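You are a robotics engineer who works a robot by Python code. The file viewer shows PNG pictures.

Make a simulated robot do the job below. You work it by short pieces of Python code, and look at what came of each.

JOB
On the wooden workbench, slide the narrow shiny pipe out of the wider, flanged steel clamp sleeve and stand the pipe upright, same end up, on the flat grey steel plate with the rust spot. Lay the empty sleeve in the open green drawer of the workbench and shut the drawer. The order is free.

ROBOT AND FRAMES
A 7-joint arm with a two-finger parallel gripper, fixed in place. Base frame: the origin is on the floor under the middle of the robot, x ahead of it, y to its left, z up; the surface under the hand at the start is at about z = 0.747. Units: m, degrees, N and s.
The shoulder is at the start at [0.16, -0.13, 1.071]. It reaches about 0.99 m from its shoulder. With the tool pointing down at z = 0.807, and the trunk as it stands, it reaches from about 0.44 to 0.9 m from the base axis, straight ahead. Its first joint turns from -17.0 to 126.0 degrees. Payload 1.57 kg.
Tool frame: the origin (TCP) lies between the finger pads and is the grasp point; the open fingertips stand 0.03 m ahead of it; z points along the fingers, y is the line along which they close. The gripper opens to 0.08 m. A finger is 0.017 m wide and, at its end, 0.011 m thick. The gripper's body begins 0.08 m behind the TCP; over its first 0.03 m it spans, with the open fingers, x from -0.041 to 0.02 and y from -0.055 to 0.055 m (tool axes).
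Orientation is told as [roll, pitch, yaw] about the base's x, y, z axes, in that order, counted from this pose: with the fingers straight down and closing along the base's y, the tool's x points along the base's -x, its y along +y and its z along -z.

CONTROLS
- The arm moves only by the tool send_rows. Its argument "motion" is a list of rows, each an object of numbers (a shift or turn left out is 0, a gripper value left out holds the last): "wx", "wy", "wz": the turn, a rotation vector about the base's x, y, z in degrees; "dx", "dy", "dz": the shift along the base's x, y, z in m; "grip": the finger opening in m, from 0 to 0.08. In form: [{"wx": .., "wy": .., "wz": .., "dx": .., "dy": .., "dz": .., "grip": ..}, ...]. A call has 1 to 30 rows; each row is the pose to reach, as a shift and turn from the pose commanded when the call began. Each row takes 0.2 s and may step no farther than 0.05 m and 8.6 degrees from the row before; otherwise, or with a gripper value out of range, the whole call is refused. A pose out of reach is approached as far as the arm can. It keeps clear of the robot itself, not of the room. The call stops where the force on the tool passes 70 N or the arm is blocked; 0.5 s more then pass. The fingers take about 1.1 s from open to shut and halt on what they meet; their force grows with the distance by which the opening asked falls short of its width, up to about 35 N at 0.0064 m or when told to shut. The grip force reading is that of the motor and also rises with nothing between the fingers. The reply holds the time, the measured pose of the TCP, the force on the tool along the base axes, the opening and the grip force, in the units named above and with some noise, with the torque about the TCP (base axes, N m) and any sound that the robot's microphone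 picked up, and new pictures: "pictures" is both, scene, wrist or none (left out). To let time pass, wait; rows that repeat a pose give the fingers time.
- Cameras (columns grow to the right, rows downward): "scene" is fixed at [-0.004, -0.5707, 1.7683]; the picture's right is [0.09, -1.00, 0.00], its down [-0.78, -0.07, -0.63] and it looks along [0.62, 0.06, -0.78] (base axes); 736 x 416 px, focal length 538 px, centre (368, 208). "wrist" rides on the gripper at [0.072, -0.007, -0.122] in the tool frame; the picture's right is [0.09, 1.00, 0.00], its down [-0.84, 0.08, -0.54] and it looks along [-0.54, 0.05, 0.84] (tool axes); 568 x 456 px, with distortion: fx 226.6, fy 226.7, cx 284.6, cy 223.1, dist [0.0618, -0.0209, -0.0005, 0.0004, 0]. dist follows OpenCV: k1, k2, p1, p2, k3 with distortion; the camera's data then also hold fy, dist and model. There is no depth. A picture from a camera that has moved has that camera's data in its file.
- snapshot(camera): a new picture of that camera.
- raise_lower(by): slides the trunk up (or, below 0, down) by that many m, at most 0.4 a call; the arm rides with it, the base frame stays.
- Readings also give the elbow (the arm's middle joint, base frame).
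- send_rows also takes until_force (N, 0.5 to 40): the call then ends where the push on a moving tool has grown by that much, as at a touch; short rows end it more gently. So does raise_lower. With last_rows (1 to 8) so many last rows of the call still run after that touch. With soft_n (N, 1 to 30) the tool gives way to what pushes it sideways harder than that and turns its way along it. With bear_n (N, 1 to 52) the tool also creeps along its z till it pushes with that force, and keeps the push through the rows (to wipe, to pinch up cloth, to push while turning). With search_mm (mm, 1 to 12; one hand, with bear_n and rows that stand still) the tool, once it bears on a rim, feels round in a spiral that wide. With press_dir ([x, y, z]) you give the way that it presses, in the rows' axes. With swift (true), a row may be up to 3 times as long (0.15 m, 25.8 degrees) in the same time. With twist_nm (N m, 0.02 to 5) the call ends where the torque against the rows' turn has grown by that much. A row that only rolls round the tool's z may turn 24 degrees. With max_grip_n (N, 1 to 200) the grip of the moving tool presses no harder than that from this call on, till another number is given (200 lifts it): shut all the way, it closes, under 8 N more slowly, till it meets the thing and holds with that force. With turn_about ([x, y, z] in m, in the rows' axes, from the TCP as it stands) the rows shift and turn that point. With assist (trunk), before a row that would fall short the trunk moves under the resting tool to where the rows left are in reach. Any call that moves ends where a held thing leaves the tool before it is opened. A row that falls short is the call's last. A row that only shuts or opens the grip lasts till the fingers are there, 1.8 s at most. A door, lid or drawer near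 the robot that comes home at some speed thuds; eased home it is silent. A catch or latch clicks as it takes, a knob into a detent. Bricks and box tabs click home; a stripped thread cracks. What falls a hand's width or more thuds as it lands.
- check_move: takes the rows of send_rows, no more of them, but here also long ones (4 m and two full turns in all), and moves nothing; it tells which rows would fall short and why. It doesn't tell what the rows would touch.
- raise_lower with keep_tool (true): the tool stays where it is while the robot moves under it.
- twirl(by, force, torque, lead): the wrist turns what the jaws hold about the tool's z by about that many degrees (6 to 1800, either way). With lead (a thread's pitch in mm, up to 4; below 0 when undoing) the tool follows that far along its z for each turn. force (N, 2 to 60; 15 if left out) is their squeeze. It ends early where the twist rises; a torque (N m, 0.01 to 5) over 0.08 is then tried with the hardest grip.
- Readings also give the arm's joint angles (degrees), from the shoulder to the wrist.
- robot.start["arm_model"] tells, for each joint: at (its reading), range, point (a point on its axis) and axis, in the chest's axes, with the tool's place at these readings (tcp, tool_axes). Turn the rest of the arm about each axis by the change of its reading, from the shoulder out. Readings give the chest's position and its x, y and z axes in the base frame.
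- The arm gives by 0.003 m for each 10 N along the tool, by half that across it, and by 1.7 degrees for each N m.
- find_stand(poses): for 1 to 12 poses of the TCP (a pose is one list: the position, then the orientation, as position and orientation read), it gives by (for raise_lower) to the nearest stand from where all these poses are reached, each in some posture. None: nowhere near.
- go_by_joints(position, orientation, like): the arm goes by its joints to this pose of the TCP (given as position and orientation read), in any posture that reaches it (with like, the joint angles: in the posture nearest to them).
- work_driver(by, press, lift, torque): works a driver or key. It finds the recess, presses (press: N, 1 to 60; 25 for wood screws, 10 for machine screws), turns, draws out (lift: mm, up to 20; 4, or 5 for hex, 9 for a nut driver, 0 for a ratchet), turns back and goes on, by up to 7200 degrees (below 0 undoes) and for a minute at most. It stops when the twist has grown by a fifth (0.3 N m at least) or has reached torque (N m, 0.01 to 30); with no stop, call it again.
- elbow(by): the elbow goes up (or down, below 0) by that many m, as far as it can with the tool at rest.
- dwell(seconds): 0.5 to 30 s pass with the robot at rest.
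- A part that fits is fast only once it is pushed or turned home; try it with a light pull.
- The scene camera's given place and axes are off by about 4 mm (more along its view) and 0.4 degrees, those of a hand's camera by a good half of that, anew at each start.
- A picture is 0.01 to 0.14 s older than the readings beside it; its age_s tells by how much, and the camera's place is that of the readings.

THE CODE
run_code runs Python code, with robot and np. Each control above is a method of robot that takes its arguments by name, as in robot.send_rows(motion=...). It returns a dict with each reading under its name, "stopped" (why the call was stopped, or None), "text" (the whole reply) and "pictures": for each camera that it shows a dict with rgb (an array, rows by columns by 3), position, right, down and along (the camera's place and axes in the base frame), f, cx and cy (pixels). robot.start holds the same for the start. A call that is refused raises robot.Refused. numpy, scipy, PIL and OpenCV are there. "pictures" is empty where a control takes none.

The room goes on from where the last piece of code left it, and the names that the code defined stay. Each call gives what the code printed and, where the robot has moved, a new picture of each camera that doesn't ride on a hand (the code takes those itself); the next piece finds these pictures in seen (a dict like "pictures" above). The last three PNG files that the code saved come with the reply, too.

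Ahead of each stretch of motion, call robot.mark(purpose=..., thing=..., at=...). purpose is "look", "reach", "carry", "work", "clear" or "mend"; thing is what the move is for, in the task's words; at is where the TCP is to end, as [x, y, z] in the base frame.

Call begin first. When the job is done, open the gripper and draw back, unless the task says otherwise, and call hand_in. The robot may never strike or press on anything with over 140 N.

Request:
begin()

```text
The code runs in /workdir/runs/start0.
time: 0.0
position: [0.7091, -0.0354, 1.1564]
orientation: [0.0, 0.0, 0.1]
wrist_force: [-0.2, -0.3, -0.1]
moment: [-0.02, 0.0, 0.01]
gripper_width: 0.0798
gripper_force: 0.1
joint angles: [-10.0, 24.0, -0.3, 78.7, 0.1, 77.2, 9.7]
elbow: [0.3591, -0.0987, 1.4228]
trunk travel left (down, up): [-0.646, 0.144]
chest position: [0.1615, 0.0, 1.0709]
chest axes: [[1.0, 0.0, -0.0005], [0.0, 1.0, -0.0003], [0.0005, 0.0003, 1.0]]
at 0 s; pictures: scene
```

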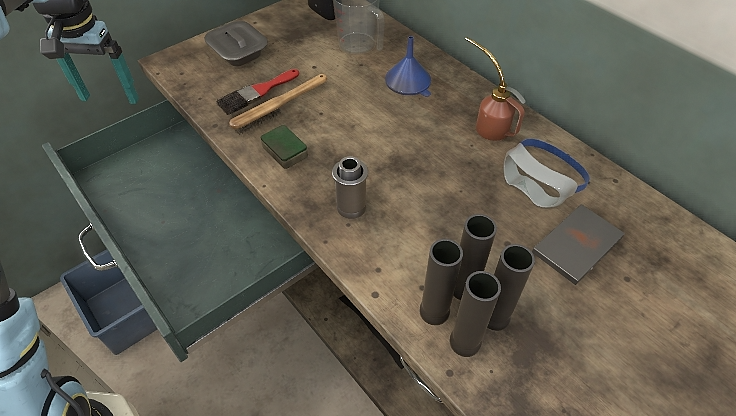

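```python
import numpy as np, cv2, json
from PIL import Image
print({k:v for k,v in robot.start.items() if k not in('pictures',)})
s=robot.snapshot(camera='scene'); w=robot.snapshot(camera='wrist')
print(s.keys())
S0=s['pictures']['scene']; W0=w['pictures']['wrist']
for p in (S0,W0): print({k:v for k,v in p.items() if k!='rgb'})
Image.fromarray(S0['rgb']).resize((1472,832),Image.LANCZOS).save('s.png')
Image.fromarray(W0['rgb']).resize((1136,912),Image.LANCZOS).save('w.png')
```

```text
{'stopped': None, 'text': 'time: 0.0\nposition: [0.7091, -0.0354, 1.1564]\norientation: [0.0, 0.0, 0.1]\nwrist_force: [-0.2, -0.3, -0.1]\nmoment: [-0.02, 0.0, 0.01]\ngripper_width: 0.0798\ngripper_force: 0.1\njoint angles: [-10.0, 24.0, -0.3, 78.7, 0.1, 77.2, 9.7]\nelbow: [0.3591, -0.0987, 1.4228]\ntrunk travel left (down, up): [-0.646, 0.144]\nchest position: [0.1615, 0.0, 1.0709]\nchest axes: [[1.0, 0.0, -0.0005], [0.0, 1.0, -0.0003], [0.0005, 0.0003, 1.0]]', 'time': 0.0, 'position': [0.7091, -0.0354, 1.1564], 'orientation': [0.0, 0.0, 0.1], 'wrist_force': [-0.2, -0.3, -0.1], 'moment': [-0.02, 0.0, 0.01], 'gripper_width': 0.0798, 'gripper_force': 0.1, 'joint angles': [-10.0, 24.0, -0.3, 78.7, 0.1, 77.2, 9.7], 'elbow': [0.3591, -0.0987, 1.4228], 'trunk travel left (down, up)': [-0.646, 0.144], 'chest position': [0.1615, 0.0, 1.0709], 'chest axes': [[1.0, 0.0, -0.0005], [0.0, 1.0, -0.0003], [0.0005, 0.0003, 1.0]], 'arm_model': {'at': [-9.99, 24.03, -0.33, 78.73, 0.12, 77.24, 9.68], 'range': [[-15.0, 124.0], [-18.0, 155.0], [-147.0, 147.0], [2.0, 147.0], [-164.0, 164.0], [-115.0, 115.0], [-172.0, 172.0]], 'point': [[-0.0005, -0.1303, -0.0996], [-0.0006, -0.1303, 0.0004], [0.0478, -0.1218, 0.1108], [0.1959, -0.096, 0.3526], [0.3143, -0.0757, 0.3655], [0.5479, -0.036, 0.312], [0.5479, -0.036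, 0.242]], 'axis': [[0.0005, 0.0003, -1.0], [-0.1735, 0.9848, 0.0002], [0.4005, 0.0704, 0.9136], [-0.1683, 0.9857, -0.0021], [0.9616, 0.1637, -0.2203], [-0.1679, 0.9858, -0.0001], [0.0007, 0.0, -1.0]], 'slides': [False, False, False, False, False, False, False], 'tcp': [0.548, -0.036, 0.087], 'tool_axes': [[-1.0, 0.0002, -0.0007], [0.0002, 1.0, 0.0], [0.0007, 0.0, -1.0]]}}
dict_keys(['stopped', 'text', 'taken', 'pictures'])
{'position': array([-0.004 , -0.5707,  1.7683]), 'right': array([ 0.0922, -0.9957,  0.    ]), 'down': array([-0.7771, -0.072 , -0.6253]), 'along': array([ 0.6226,  0.0577, -0.7804]), 'f': 538.5, 'cx': 368.0, 'cy': 208.0, 'age_s': 0.025}
{'position': array([ 0.6362, -0.0409,  1.2782]), 'right': array([-0.0925,  0.9957, -0.0015]), 'down': array([0.8364, 0.0784, 0.5424]), 'along': array([ 0.5403,  0.049 , -0.8401]), 'f': 226.6, 'cx': 284.6, 'cy': 223.1, 'fy': 226.7, 'dist': array([ 0.0618, -0.0209, -0.0005,  0.0004,  0.    ]), 'model': 'radial', 'age_s': 0.055}
at 0 s; pictures: s.png, w.png
```

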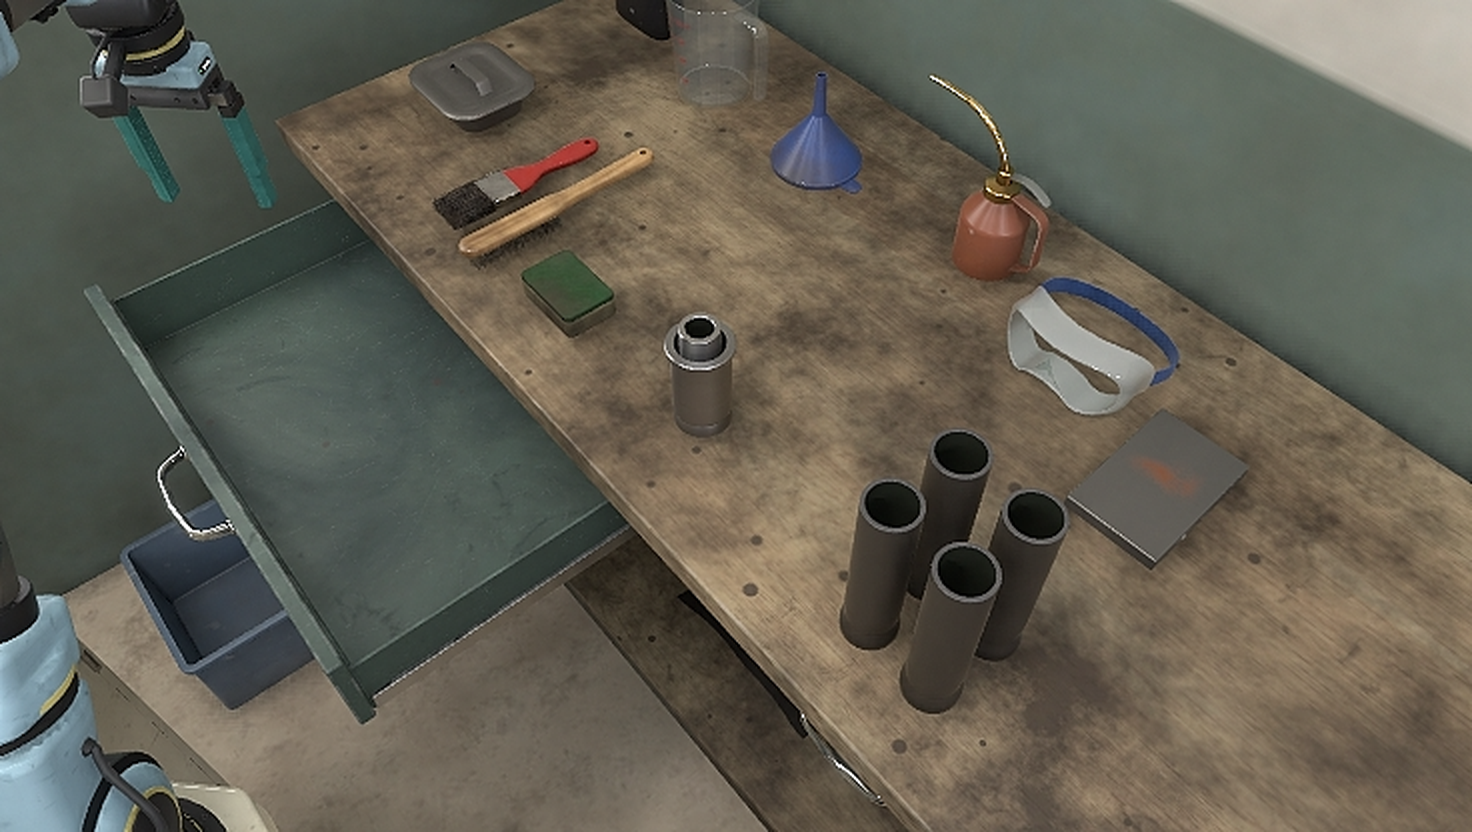

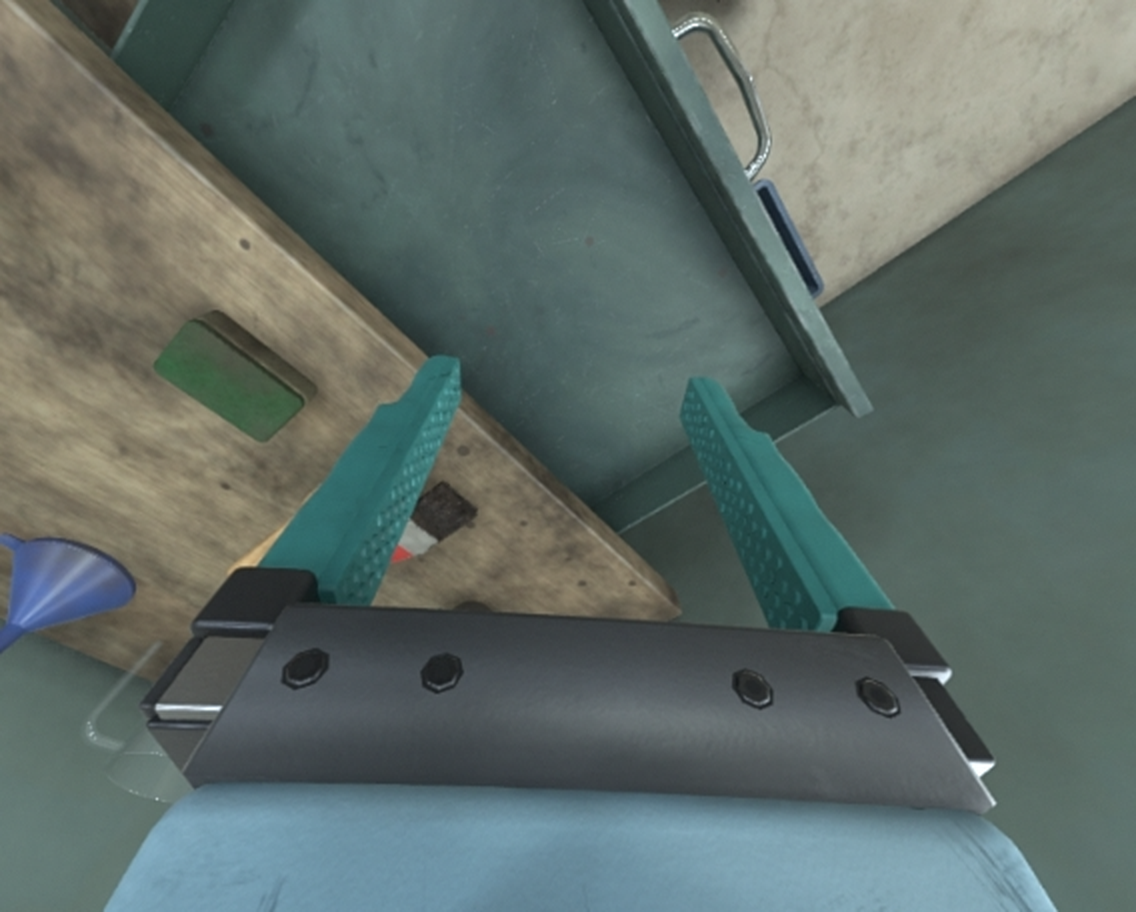

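```python
def ray(P,u,v):
    if 'dist' in P:
        K=np.array([[P['f'],0,P['cx']],[0,P['fy'],P['cy']],[0,0,1]])
        x,y=cv2.undistortPointsIter(np.array([[[u,v]]],float),K,np.array(P['dist']),None,None,(3,100,1e-9))[0,0]
    else:
        x=(u-P['cx'])/P['f']; y=(v-P['cy'])/P['f']
    d=P['along']+x*P['right']+y*P['down']
    return np.array(P['position']),d/np.linalg.norm(d)
def proj(P,X):
    X=np.atleast_2d(X)-P['position']
    c=np.stack([X@P['right'],X@P['down'],X@P['along']],1)
    if 'dist' in P:
        K=np.array([[P['f'],0,P['cx']],[0,P['fy'],P['cy']],[0,0,1]])
        return cv2.projectPoints(c,np.zeros(3),np.zeros(3),K,np.array(P['dist']))[0][:,0]
    return np.stack([P['cx']+P['f']*c[:,0]/c[:,2],P['cy']+P['f']*c[:,1]/c[:,2]],1)
def onz(P,u,v,z):
    o,d=ray(P,u,v); return o+d*(z-o[2])/d[2]
def tri(*obs):
    A=np.zeros((3,3));b=np.zeros(3);R=[ray(*o) for o in obs]
    for o,d in R:
        M=np.eye(3)-np.outer(d,d);A+=M;b+=M@o
    X=np.linalg.solve(A,b)
    return X.round(4),[round(float(np.linalg.norm(np.cross(X-o,d))),4) for o,d in R]
def crop(P,x0,y0,x1,y1,k,name,grid=10):
    from PIL import ImageDraw
    im=Image.fromarray(P['rgb']).crop((x0,y0,x1,y1)).resize(((x1-x0)*k,(y1-y0)*k),Image.BICUBIC)
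    d=ImageDraw.Draw(im)
    for x in range((x0//grid+1)*grid,x1,grid):
        X=(x-x0+.5)*k; d.line([X,0,X,6],fill='yellow'); d.text((X-8,7),str(x),fill='yellow')
    for y in range((y0//grid+1)*grid,y1,grid):
        Y=(y-y0+.5)*k; d.line([0,Y,6,Y],fill='yellow'); d.text((8,Y-5),str(y),fill='yellow')
    im.save(name); return im
h=lambda a,b:(a/2-.25,b/2-.25)
for n,a,b in [('corner',(278,122),(680,609)),('knot',(528,372),(245,243)),('knot2',(316,147),(632,583)),('knot3',(364,148),(582,583)),('knot4',(642,227),(225,486)),('drawerfront far',(86,290),(872,410)),('handleA',(185,452),(748,176)),('handleB',(232,528),(675,35)),('sponge',(567,251),(265,442)),('sponge',(614,295),(155,367)),('sponge',(521,274),(304,402))]:
    print(n,tri((S0,*h(*a)),(W0,*h(*b))))
crop(S0,315,140,390,230,10,'a.png'); crop(S0,520,190,640,300,8,'b.png'); crop(S0,30,130,230,380,4,'c.png',20)
```

```text
corner (array([1.1399, 0.1528, 0.8848]), [0.006, 0.006])
knot (array([ 0.7227, -0.2792,  0.9033]), [0.003, 0.003])
knot2 (array([1.0804, 0.0767, 0.8965]), [0.0044, 0.0044])
knot3 (array([1.087 , 0.0152, 0.8951]), [0.0036, 0.0036])
knot4 (array([ 0.9626, -0.3668,  0.9018]), [0.003, 0.003])
drawerfront far (array([0.8223, 0.2686, 0.8809]), [0.0011, 0.0011])
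handleA (array([0.6464, 0.1064, 0.818 ]), [0.0064, 0.0064])
handleB (array([0.5634, 0.0264, 0.8027]), [0.0071, 0.0071])
sponge (array([ 0.8848, -0.294 ,  0.9287]), [0.0027, 0.0027])
sponge (array([ 0.8187, -0.3589,  0.9302]), [0.0027, 0.0027])
sponge (array([ 0.8397, -0.2506,  0.9309]), [0.0036, 0.0036])
at 0 s; pictures: a.png, b.png, c.png
```

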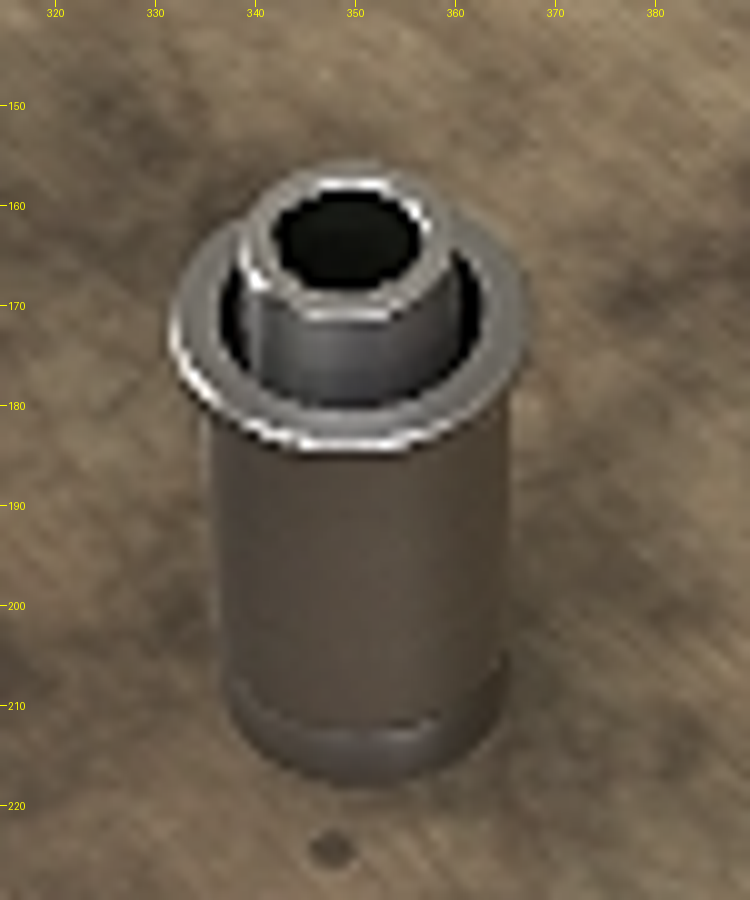

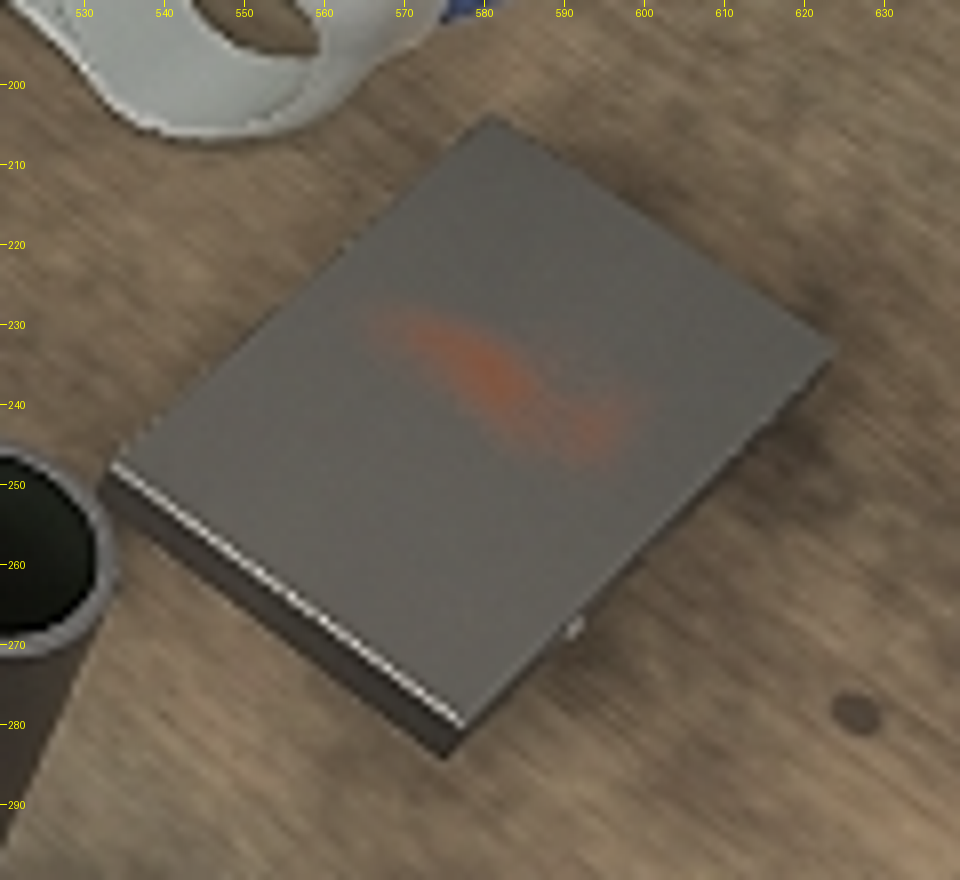

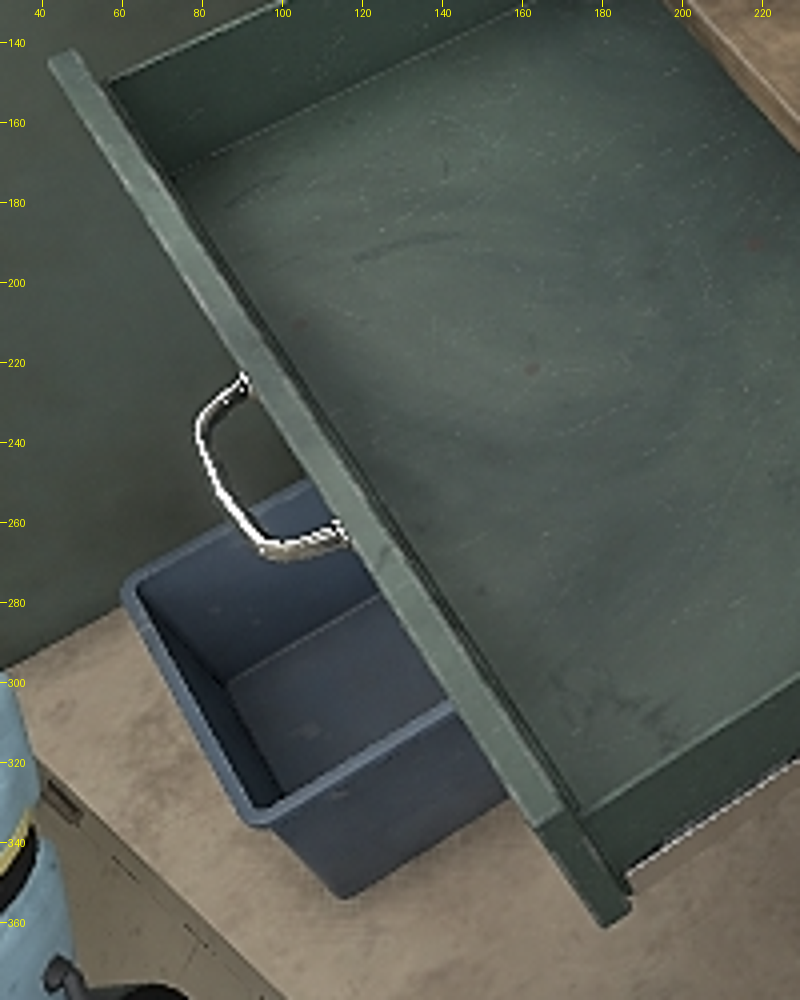

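```python
ZB=0.90
def upright(P,base,tops,zb=ZB):
    B=onz(P,*base,zb); out=[B.round(4)]
    for t in tops:
        o,d=ray(P,*t); k=((B-o)[:2]@d[:2])/(d[:2]@d[:2]); out.append((o+k*d).round(4))
    return out
def scale(P,X): return ((X-P['position'])@P['along'])/P['f']
r=upright(S0,(351,207),[(349.6,171),(349.2,163.4)]);print(r)
print('dia base',29*scale(S0,r[0]),'flange',36.5*scale(S0,r[1]),'bore',26*scale(S0,r[1]),'pipe',21.5*scale(S0,r[2]),15*scale(S0,r[2]))
print('plate',upright(S0,(575,284.5),[(577.5,280)]))
pl=np.array([onz(S0,*p,0.912) for p in [(533,247.5),(581,203.5),(624,233),(577.5,280)]]);print(pl,pl.mean(0),np.linalg.norm(pl-np.roll(pl,1,0),axis=1))
for b,t in [((869,622),(891,503)),((931,684),(966,570)),((992,632),(1035,515)),((932,580),(960,453))]:
    print('tube',upright(S0,h(*b),[h(*t)]))
print('edge',[onz(S0,*h(*p),ZB).round(3) for p in [(278,122),(500,362),(640,515),(905,805)]])
for z in (0.85,0.86,0.87,0.88): print(z,'front top',[onz(S0,*p,z).round(3) for p in [(42,145),(48,141.5),(164,336),(170,333)]])
print('floor',[onz(S0,*p,.747).round(3) for p in [(73,174),(160,132)]])
print('goggles',[onz(S0,*h(*p),.93).round(3) for p in [(1010,330),(1090,410),(1175,360)]])
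print('oil',upright(S0,h(988,255),[h(1003,185)]))
crop(W0,280,0,450,220,5,'a.png'); crop(W0,0,0,280,230,4,'b.png',20); crop(S0,140,90,330,300,5,'c.png')
```

```text
[array([ 0.6881, -0.4712,  0.9   ]), array([ 0.6881, -0.4713,  1.0097]), array([ 0.6881, -0.4711,  1.0308])]
dia base 0.060006785459610024 flange 0.0697226782172702 bore 0.04966546941504179 pipe 0.04041254906220984 0.02819480167130919
plate [array([ 0.5431, -0.9056,  0.9   ]), array([ 0.5432, -0.9055,  0.9158])]
[[ 0.61143408 -0.83255451  0.912     ]
 [ 0.73121697 -0.94135644  0.912     ]
 [ 0.66285519 -1.01395496  0.912     ]
 [ 0.545622   -0.90697149  0.912     ]] [ 0.63778206 -0.92370935  0.912     ] [0.09934343 0.16182027 0.099719   0.15871069]
tube [array([ 0.4647, -0.6465,  0.9   ]), array([ 0.4649, -0.6451,  1.089 ])]
tube [array([ 0.4101, -0.7006,  0.9   ]), array([ 0.4105, -0.6992,  1.0901])]
tube [array([ 0.4649, -0.7557,  0.9   ]), array([ 0.4657, -0.7537,  1.0866])]
tube [array([ 0.5132, -0.7036,  0.9   ]), array([ 0.5145, -0.6982,  1.0929])]
edge [array([1.13 , 0.144, 0.9  ]), array([ 0.74 , -0.246,  0.9  ]), array([ 0.559, -0.425,  0.9  ]), array([ 0.304, -0.678,  0.9  ])]
0.85 front top [array([0.85 , 0.298, 0.85 ]), array([0.863, 0.289, 0.85 ]), array([ 0.394, -0.158,  0.85 ]), array([ 0.401, -0.167,  0.85 ])]
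0.86 front top [array([0.841, 0.288, 0.86 ]), array([0.853, 0.28 , 0.86 ]), array([ 0.39 , -0.162,  0.86 ]), array([ 0.397, -0.171,  0.86 ])]
0.87 front top [array([0.831, 0.279, 0.87 ]), array([0.844, 0.27 , 0.87 ]), array([ 0.386, -0.167,  0.87 ]), array([ 0.392, -0.176,  0.87 ])]
0.88 front top [array([0.822, 0.269, 0.88 ]), array([0.835, 0.261, 0.88 ]), array([ 0.381, -0.171,  0.88 ]), array([ 0.388, -0.18 ,  0.88 ])]
floor [array([0.852, 0.267, 0.747]), array([1.024, 0.097, 0.747])]
goggles [array([ 0.809, -0.788,  0.93 ]), array([ 0.706, -0.861,  0.93 ]), array([ 0.782, -0.956,  0.93 ])]
oil [array([ 0.9579, -0.7781,  0.9   ]), array([ 0.9584, -0.7759,  1.0031])]
at 0 s; pictures: a.png, b.png, c.png
```

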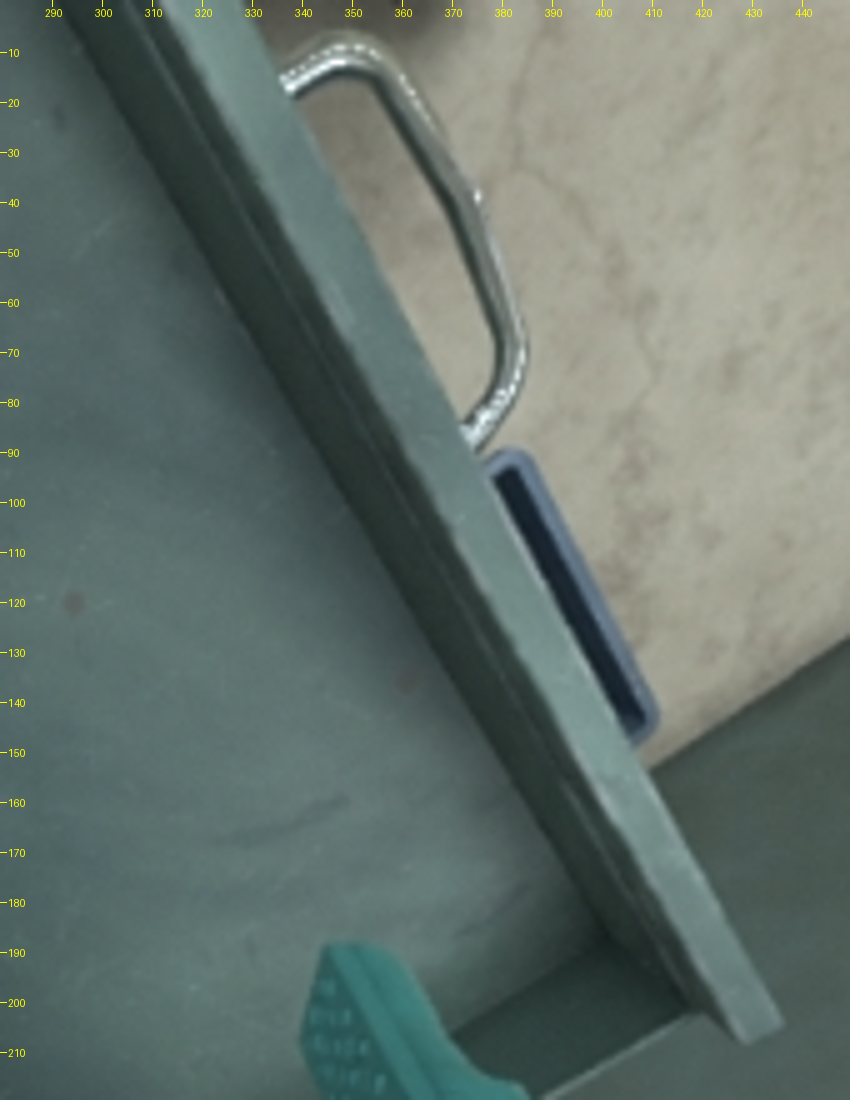

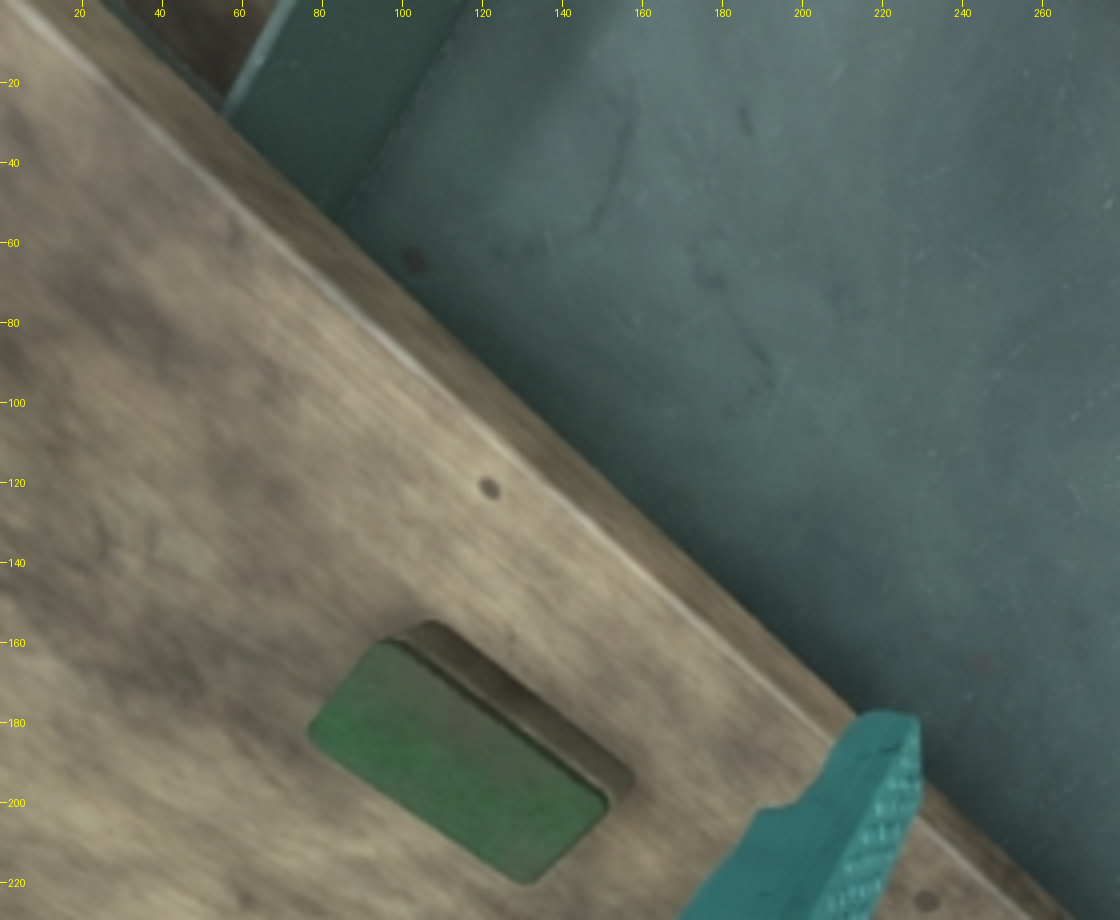

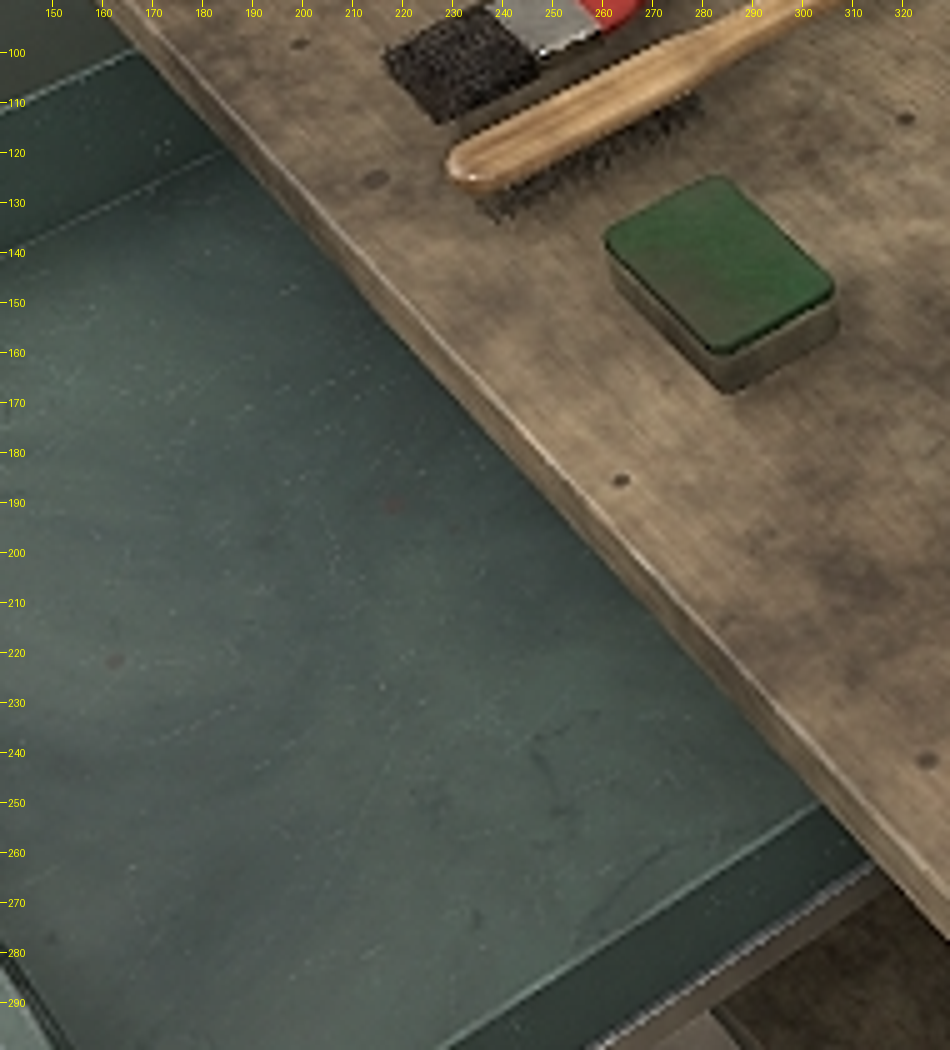

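```python
from scipy.spatial.transform import Rotation as Rot, Slerp
R0=np.diag([-1.,1,-1])
def Rof(o): return Rot.from_euler('xyz',o,degrees=True).as_matrix()@R0
def oof(R): return Rot.from_matrix(R@R0.T).as_euler('xyz',degrees=True)
cur={'p':np.array(robot.start['position']),'R':Rof(robot.start['orientation'])}
def row(p,R,g=None):
    w=Rot.from_matrix(R@cur['R'].T).as_rotvec(degrees=True); d=np.array(p)-cur['p']
    r=dict(zip(['wx','wy','wz','dx','dy','dz'],map(float,[*w,*d])))
    if g is not None: r['grip']=float(g)
    return r
for th in (45,50,55):
    o=[0,-th,-59]; z=Rof(o)[:,2]
    P=np.array([0.638,-0.924,1.037])-0.02*z
    print(th,P,robot.find_stand(poses=[[*map(float,P),*o],[*map(float,P+[0,0,.12]),*o]])['text'])
o=[0,-50,-35]; z=Rof(o)[:,2]; G=np.array([0.688,-0.471,1.025])-0.02*z
c=robot.check_move(motion=[row(G-0.08*z,Rof(o)),row(G,Rof(o))]);print(c)
crop(S0,0,0,160,120,7,'a.png')
```

```text
45 [ 0.63071626 -0.91187782  1.05114214] by: None
50 [ 0.63010916 -0.91086744  1.04985575] by: None
55 [ 0.62956211 -0.90995699  1.04847153] by: None
{'stopped': None, 'text': 'every row is in reach', 'every row is in reach': '', 'pictures': {}}
at 0 s; pictures: scene, a.png
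```

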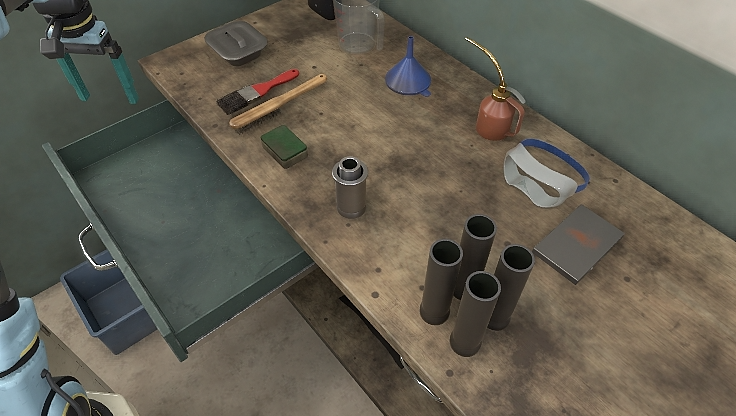

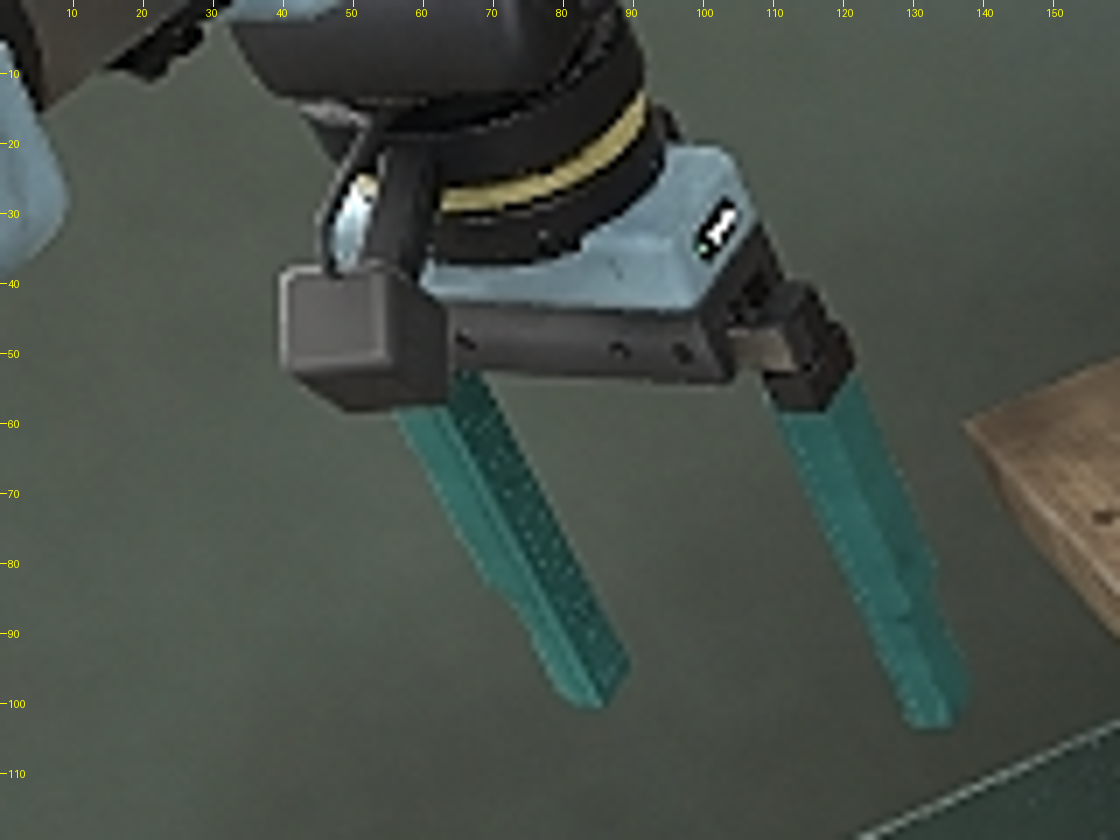

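```python
import time
AM=robot.start['arm_model']
def fk(q,chest=(0.1615,0,1.0709)):
    T=np.eye(4);pts=[]
    for i in range(7):
        a=np.array(AM['axis'][i]);a/=np.linalg.norm(a);p=np.array(AM['point'][i])
        pts.append(T[:3,:3]@p+T[:3,3]+chest)
        M=np.eye(4);M[:3,:3]=Rot.from_rotvec(a*np.radians(q[i]-AM['at'][i])).as_matrix();M[:3,3]=p-M[:3,:3]@p
        T=T@M
    return T[:3,:3]@AM['tcp']+T[:3,3]+chest,T[:3,:3]@np.array(AM['tool_axes']).T,np.array(pts)
for q4 in (2,10,20,30,40):
    p,R,pts=fk([0,60,0,q4,0,30,0]);print(q4,np.linalg.norm(pts[5]-pts[1]))
SH=np.array([0.161,-0.1303]); u=np.array([np.cos(np.radians(-59)),np.sin(np.radians(-59))])
t=time.time()
for th in (50,55,60,65,70):
    o=[0,-th,-59]; z=Rof(o)[:,2]
    for r in (0.927,0.91,0.89):
        P=np.array([*(SH+r*u),1.037])-0.02*z
        print(th,r,robot.find_stand(poses=[[*map(float,P),*o]])['text'],'|',robot.find_stand(poses=[[*map(float,P+[0,0,.12]),*o]])['text'],'|',robot.check_move(motion=[row(G+[0,0,.1],Rof([0,-th,-35])),row(P,Rof(o))])['text'])
print(time.time()-t)
```

```text
2 0.7613764135369067
10 0.7640506899375241
20 0.7621776344296671
30 0.7545246617561853
40 0.7411506557245661
50 0.927 by: None | by: None | every row is in reach
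50 0.91 by: 0.1 | by: None | every row is in reach
50 0.89 by: 0.1 | by: 0.1 | every row is in reach
55 0.927 by: None | by: None | every row is in reach
55 0.91 by: 0.1 | by: 0.1 | every row is in reach
55 0.89 by: 0.1 | by: 0.1 | every row is in reach
60 0.927 by: 0.0 | by: 0.1 | every row is in reach
60 0.91 by: 0.0 | by: 0.1 | every row is in reach
60 0.89 by: 0.0 | by: 0.1 | every row is in reach
65 0.927 by: 0.0 | by: 0.1 | every row is in reach
65 0.91 by: 0.0 | by: 0.1 | every row is in reach
65 0.89 by: 0.0 | by: 0.1 | every row is in reach
70 0.927 by: 0.0 | by: 0.1 | every row is in reach
70 0.91 by: 0.0 | by: 0.1 | every row is in reach
70 0.89 by: 0.0 | by: 0.1 | every row is in reach
8.712369441986084
at 0 s; pictures: scene
```

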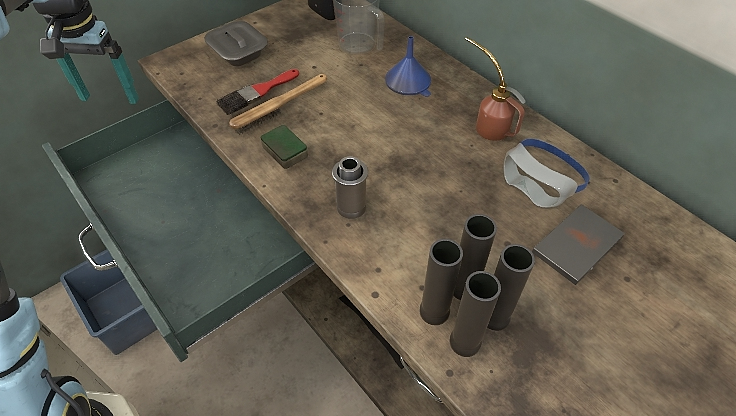

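```python
from scipy.interpolate import PchipInterpolator
def path(wps,v=0.04,w=6.5,g0=None,g1=None,nmin=3):
    P=[cur['p']]+[np.array(a,float) for a,b in wps]; Rs=[cur['R']]+[b for a,b in wps]
    L=[max(np.linalg.norm(P[i+1]-P[i])/v,np.degrees(Rot.from_matrix(Rs[i+1]@Rs[i].T).magnitude())/w,1e-3) for i in range(len(wps))]
    s=np.r_[0,np.cumsum(L)]; n=max(nmin,int(np.ceil(s[-1]+2)))
    sp=np.minimum(np.minimum(np.arange(1,n+1),np.arange(n,0,-1)),3).astype(float); t=np.cumsum(sp)/sp.sum()*s[-1]; t[-1]=s[-1]
    f=PchipInterpolator(s,np.array(P)); sl=Slerp(s,Rot.from_matrix(np.array(Rs)))
    return [row(f(x),sl(x).as_matrix(),None if g1 is None else (g1 if g0 is None else g0+(g1-g0)*x/s[-1])) for x in t]
def send(rows,**k):
    global last
    r=robot.send_rows(motion=rows,**k); last=r; e=rows[-1]
    if r['stopped'] is None:
        cur['p']=cur['p']+[e.get('dx',0),e.get('dy',0),e.get('dz',0)]
        cur['R']=Rot.from_rotvec([e.get('wx',0),e.get('wy',0),e.get('wz',0)],degrees=True).as_matrix()@cur['R']
    else:
        cur['p']=np.array(r['position']); cur['R']=Rof(r['orientation'])
    print('stopped:',r['stopped']);print(r['text']);print('cmd',cur['p'].round(4),oof(cur['R']).round(1))
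    return r
def big(P,name,k=2):
    a=P['rgb'];Image.fromarray(a).resize((a.shape[1]*k,a.shape[0]*k),Image.LANCZOS).save(name)
RG=Rof([0,-50,-35]); zg=RG[:,2]
G=np.array([0.688,-0.471,1.025])-0.02*zg
pre=G-0.065*zg
rows=path([(pre+[0.005,0.10,0.04],Rof([0,-40,-28])),(pre,RG)],g1=0.066)
print(len(rows),robot.check_move(motion=rows)['text'])
robot.mark(purpose='reach',thing='narrow shiny pipe',at=list(map(float,G)))
r=send(rows,pictures='both'); W1=r['pictures']['wrist'];S1=r['pictures']['scene']; big(W1,'w.png')
```

```text
13 every row is in reach
stopped: None
time: 3.6
position: [0.6338, -0.4353, 1.08]
orientation: [0.0, -49.9, -35.2]
wrist_force: [0.2, -0.7, -0.1]
moment: [-0.03, 0.02, 0.0]
gripper_width: 0.066
gripper_force: 0.1
joint angles: [8.7, 12.3, -25.7, 125.3, -20.3, -6.8, 25.1]
elbow: [0.2763, -0.1652, 1.4528]
joints allow a turn about the tool's z of: [300.0, -240.0]
trunk travel left (down, up): [-0.646, 0.144]
chest position: [0.1597, 0.0002, 1.0706]
chest axes: [[1.0, 0.0, -0.0004], [0.0, 1.0, 0.0], [0.0004, 0.0, 1.0]]
cmd [ 0.6347 -0.4337  1.0796] [  0. -50. -35.]
at 4 s; pictures: scene, w.png
```

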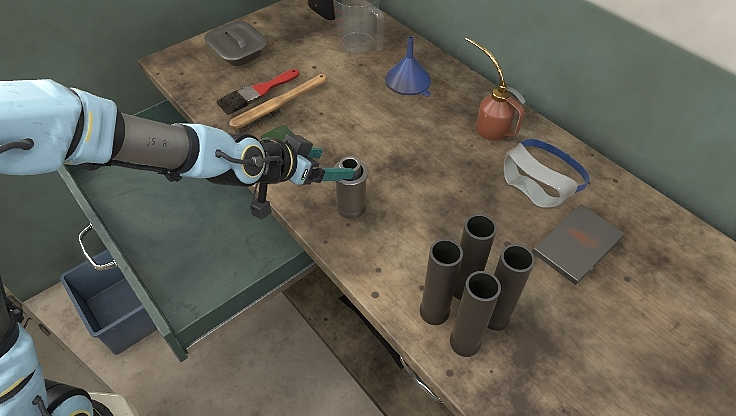

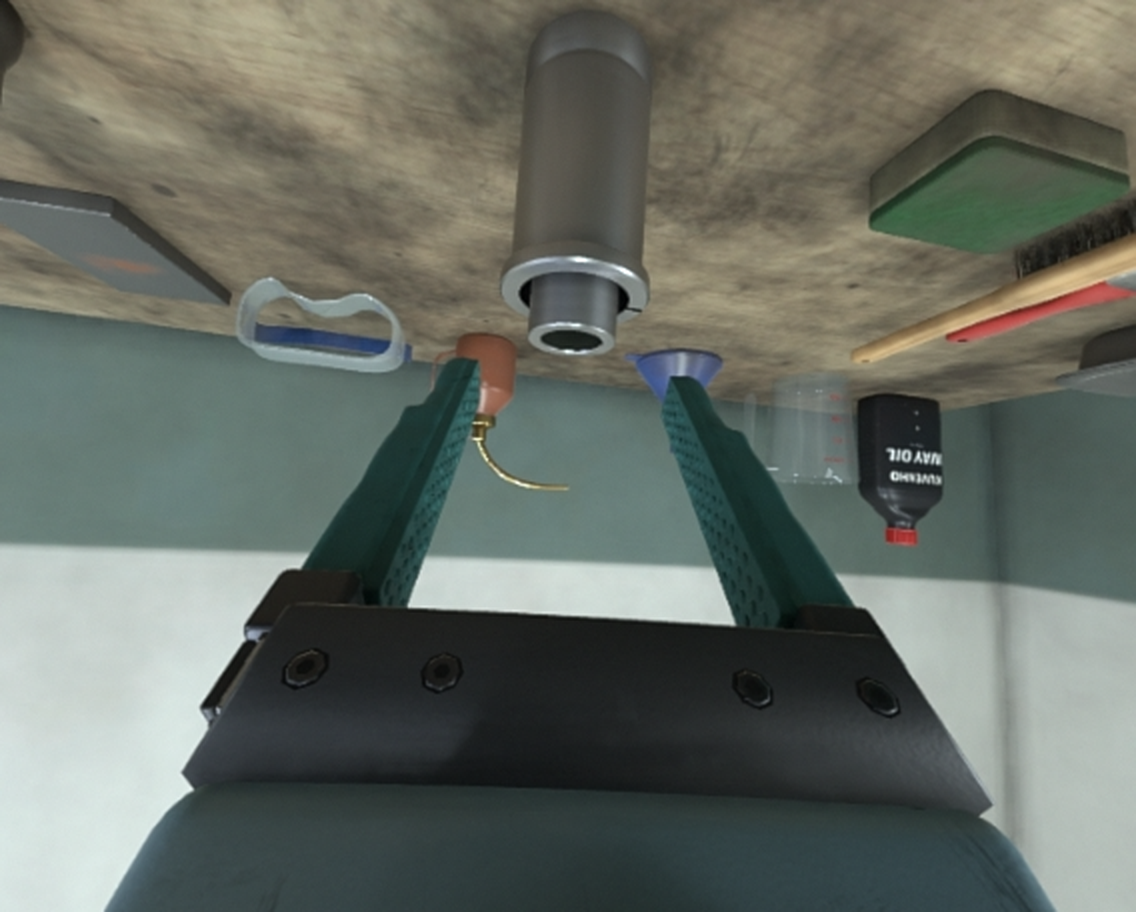

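```python
def avg(cam,n=4):
    L=[robot.snapshot(camera=cam)['pictures'][cam] for _ in range(n)]
    P=dict(L[-1]);P['rgb']=np.mean([l['rgb'] for l in L],0).round().astype(np.uint8)
    for k in('position','right','down','along'):P[k]=np.mean([l[k] for l in L],0)
    return P
W1=avg('wrist');S1=avg('scene')
crop(W1,215,100,365,215,8,'a.png'); crop(W1,0,40,135,165,7,'b.png'); crop(W1,240,0,345,70,8,'c.png')
print({k:v for k,v in W1.items() if k!='rgb'})
```

```text
{'position': array([ 0.5149, -0.3595,  1.1035]), 'right': array([ 0.5264,  0.8473, -0.0716]), 'down': array([ 0.1457, -0.0069,  0.9893]), 'along': array([ 0.8377, -0.5312, -0.1271]), 'f': 226.6, 'cx': 284.6, 'cy': 223.1, 'fy': 226.7, 'dist': array([ 0.0618, -0.0209, -0.0005,  0.0004,  0.    ]), 'model': 'radial', 'age_s': 0.037}
at 4 s; pictures: a.png, b.png, c.png
```

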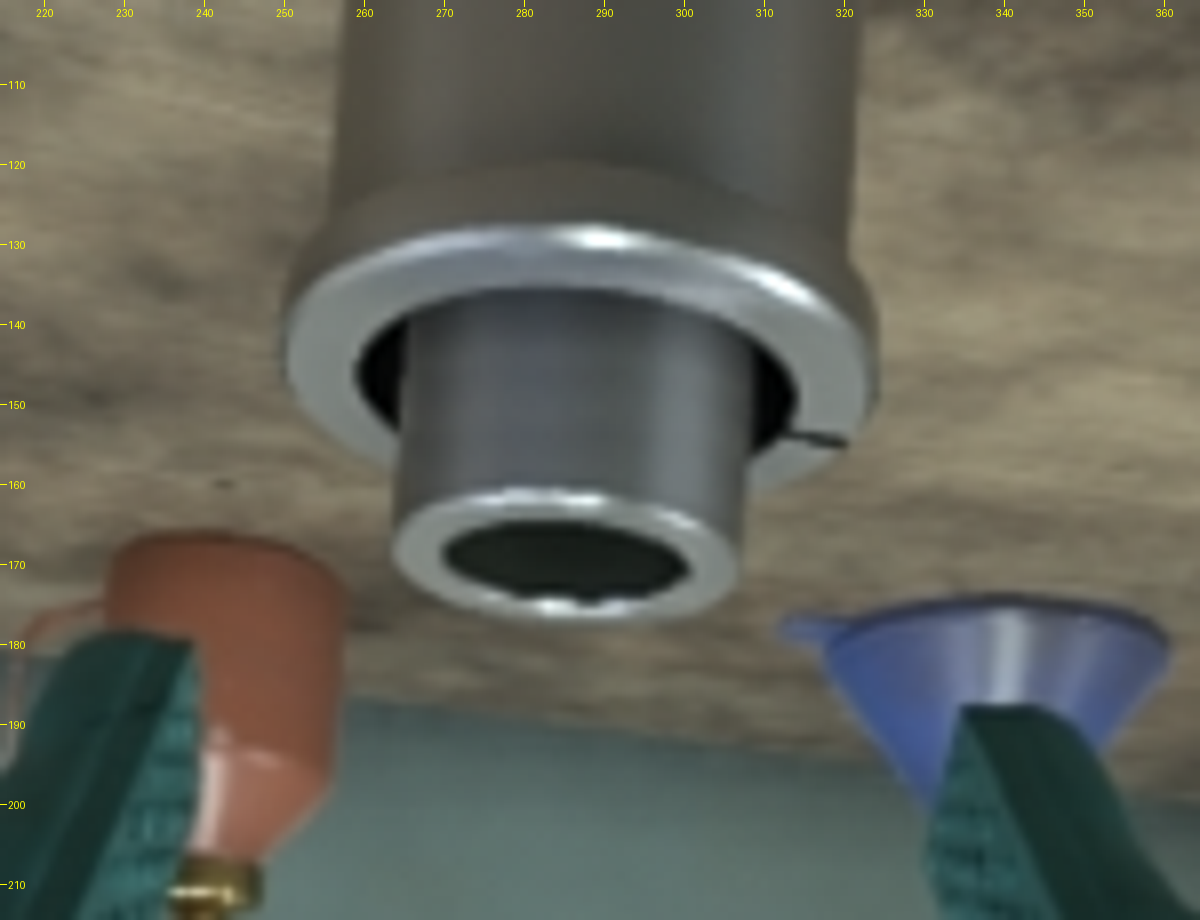

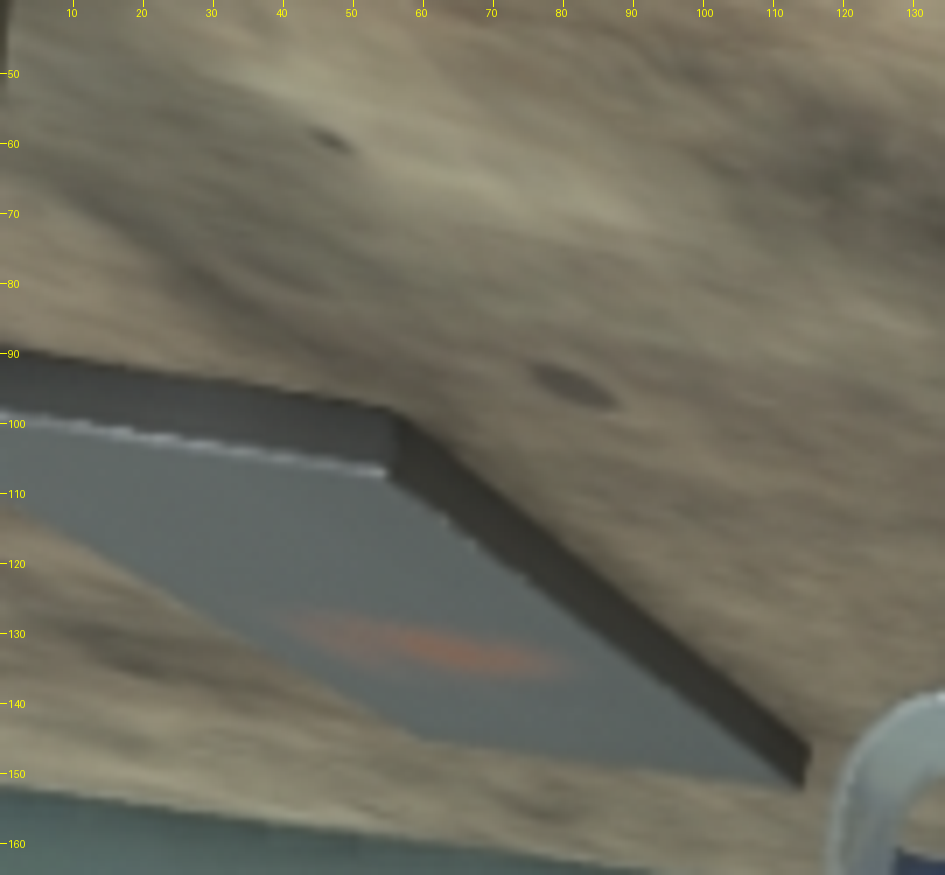

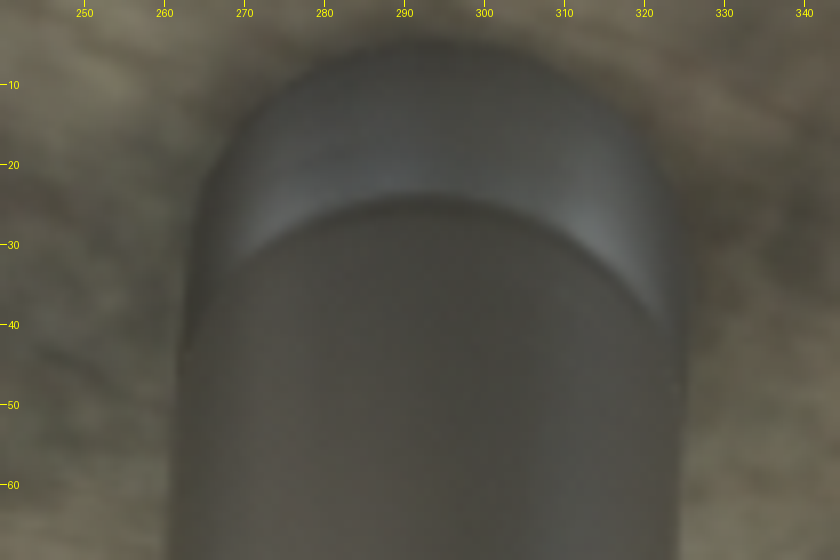

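```python
print('pipe top',tri((S0,349.2,163.4),(W1,285.3,169.6)))
print('flange',tri((S0,349.6,170.6),(W1,286.5,148.6)))
for a,b in [((533,247.5),(55,107.5)),((581,203.5),(114,152.3)),((624,233),(60,145))]: print('plate',tri((S0,*a),(W1,*b)))
from PIL import ImageDraw
def circ(c,r,n=48): a=np.linspace(0,2*np.pi,n); return np.array(c)+r*np.stack([np.cos(a),np.sin(a),0*a],1)
def overlay(P,box,k,curves,name):
    im=crop(P,*box,k,name);d=ImageDraw.Draw(im)
    for C in curves:
        q=(proj(P,C)-box[:2]+.5)*k; d.line([tuple(x) for x in q],fill='red',width=1)
    im.save(name)
def fingers(p,R,w):
    return [np.array([[.0085,s*w/2,-.05],[.0085,s*w/2,.03],[-.0085,s*w/2,.03],[-.0085,s*w/2,-.05]])@R.T+p for s in(1,-1)]
pt=tri((S0,349.2,163.4),(W1,285.3,169.6))[0]; fl=tri((S0,349.6,170.6),(W1,286.5,148.6))[0]
cv=[circ(pt,.02),circ(pt,.0142),circ(fl,.034),circ(fl,.025),circ([*fl[:2],.9],.03)]+fingers(np.array(last['position']),Rof(last['orientation']),.066)
overlay(W1,(200,0,380,240),5,cv,'a.png'); overlay(S1,(290,130,390,230),9,cv,'b.png')
overlay(S0,(40,40,150,115),9,fingers(np.array(robot.start['position']),Rof(robot.start['orientation']),.08),'c.png')
```

```text
pipe top (array([ 0.6889, -0.4717,  1.0274]), [0.0019, 0.0019])
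flange (array([ 0.6889, -0.4719,  1.0071]), [0.0022, 0.0022])
plate (array([ 0.6056, -0.8306,  0.9164]), [0.0022, 0.0022])
plate (array([ 0.7234, -0.9388,  0.9165]), [0.003, 0.003])
plate (array([ 0.6569, -1.011 ,  0.9166]), [0.0019, 0.0019])
at 4 s; pictures: a.png, b.png, c.png
```

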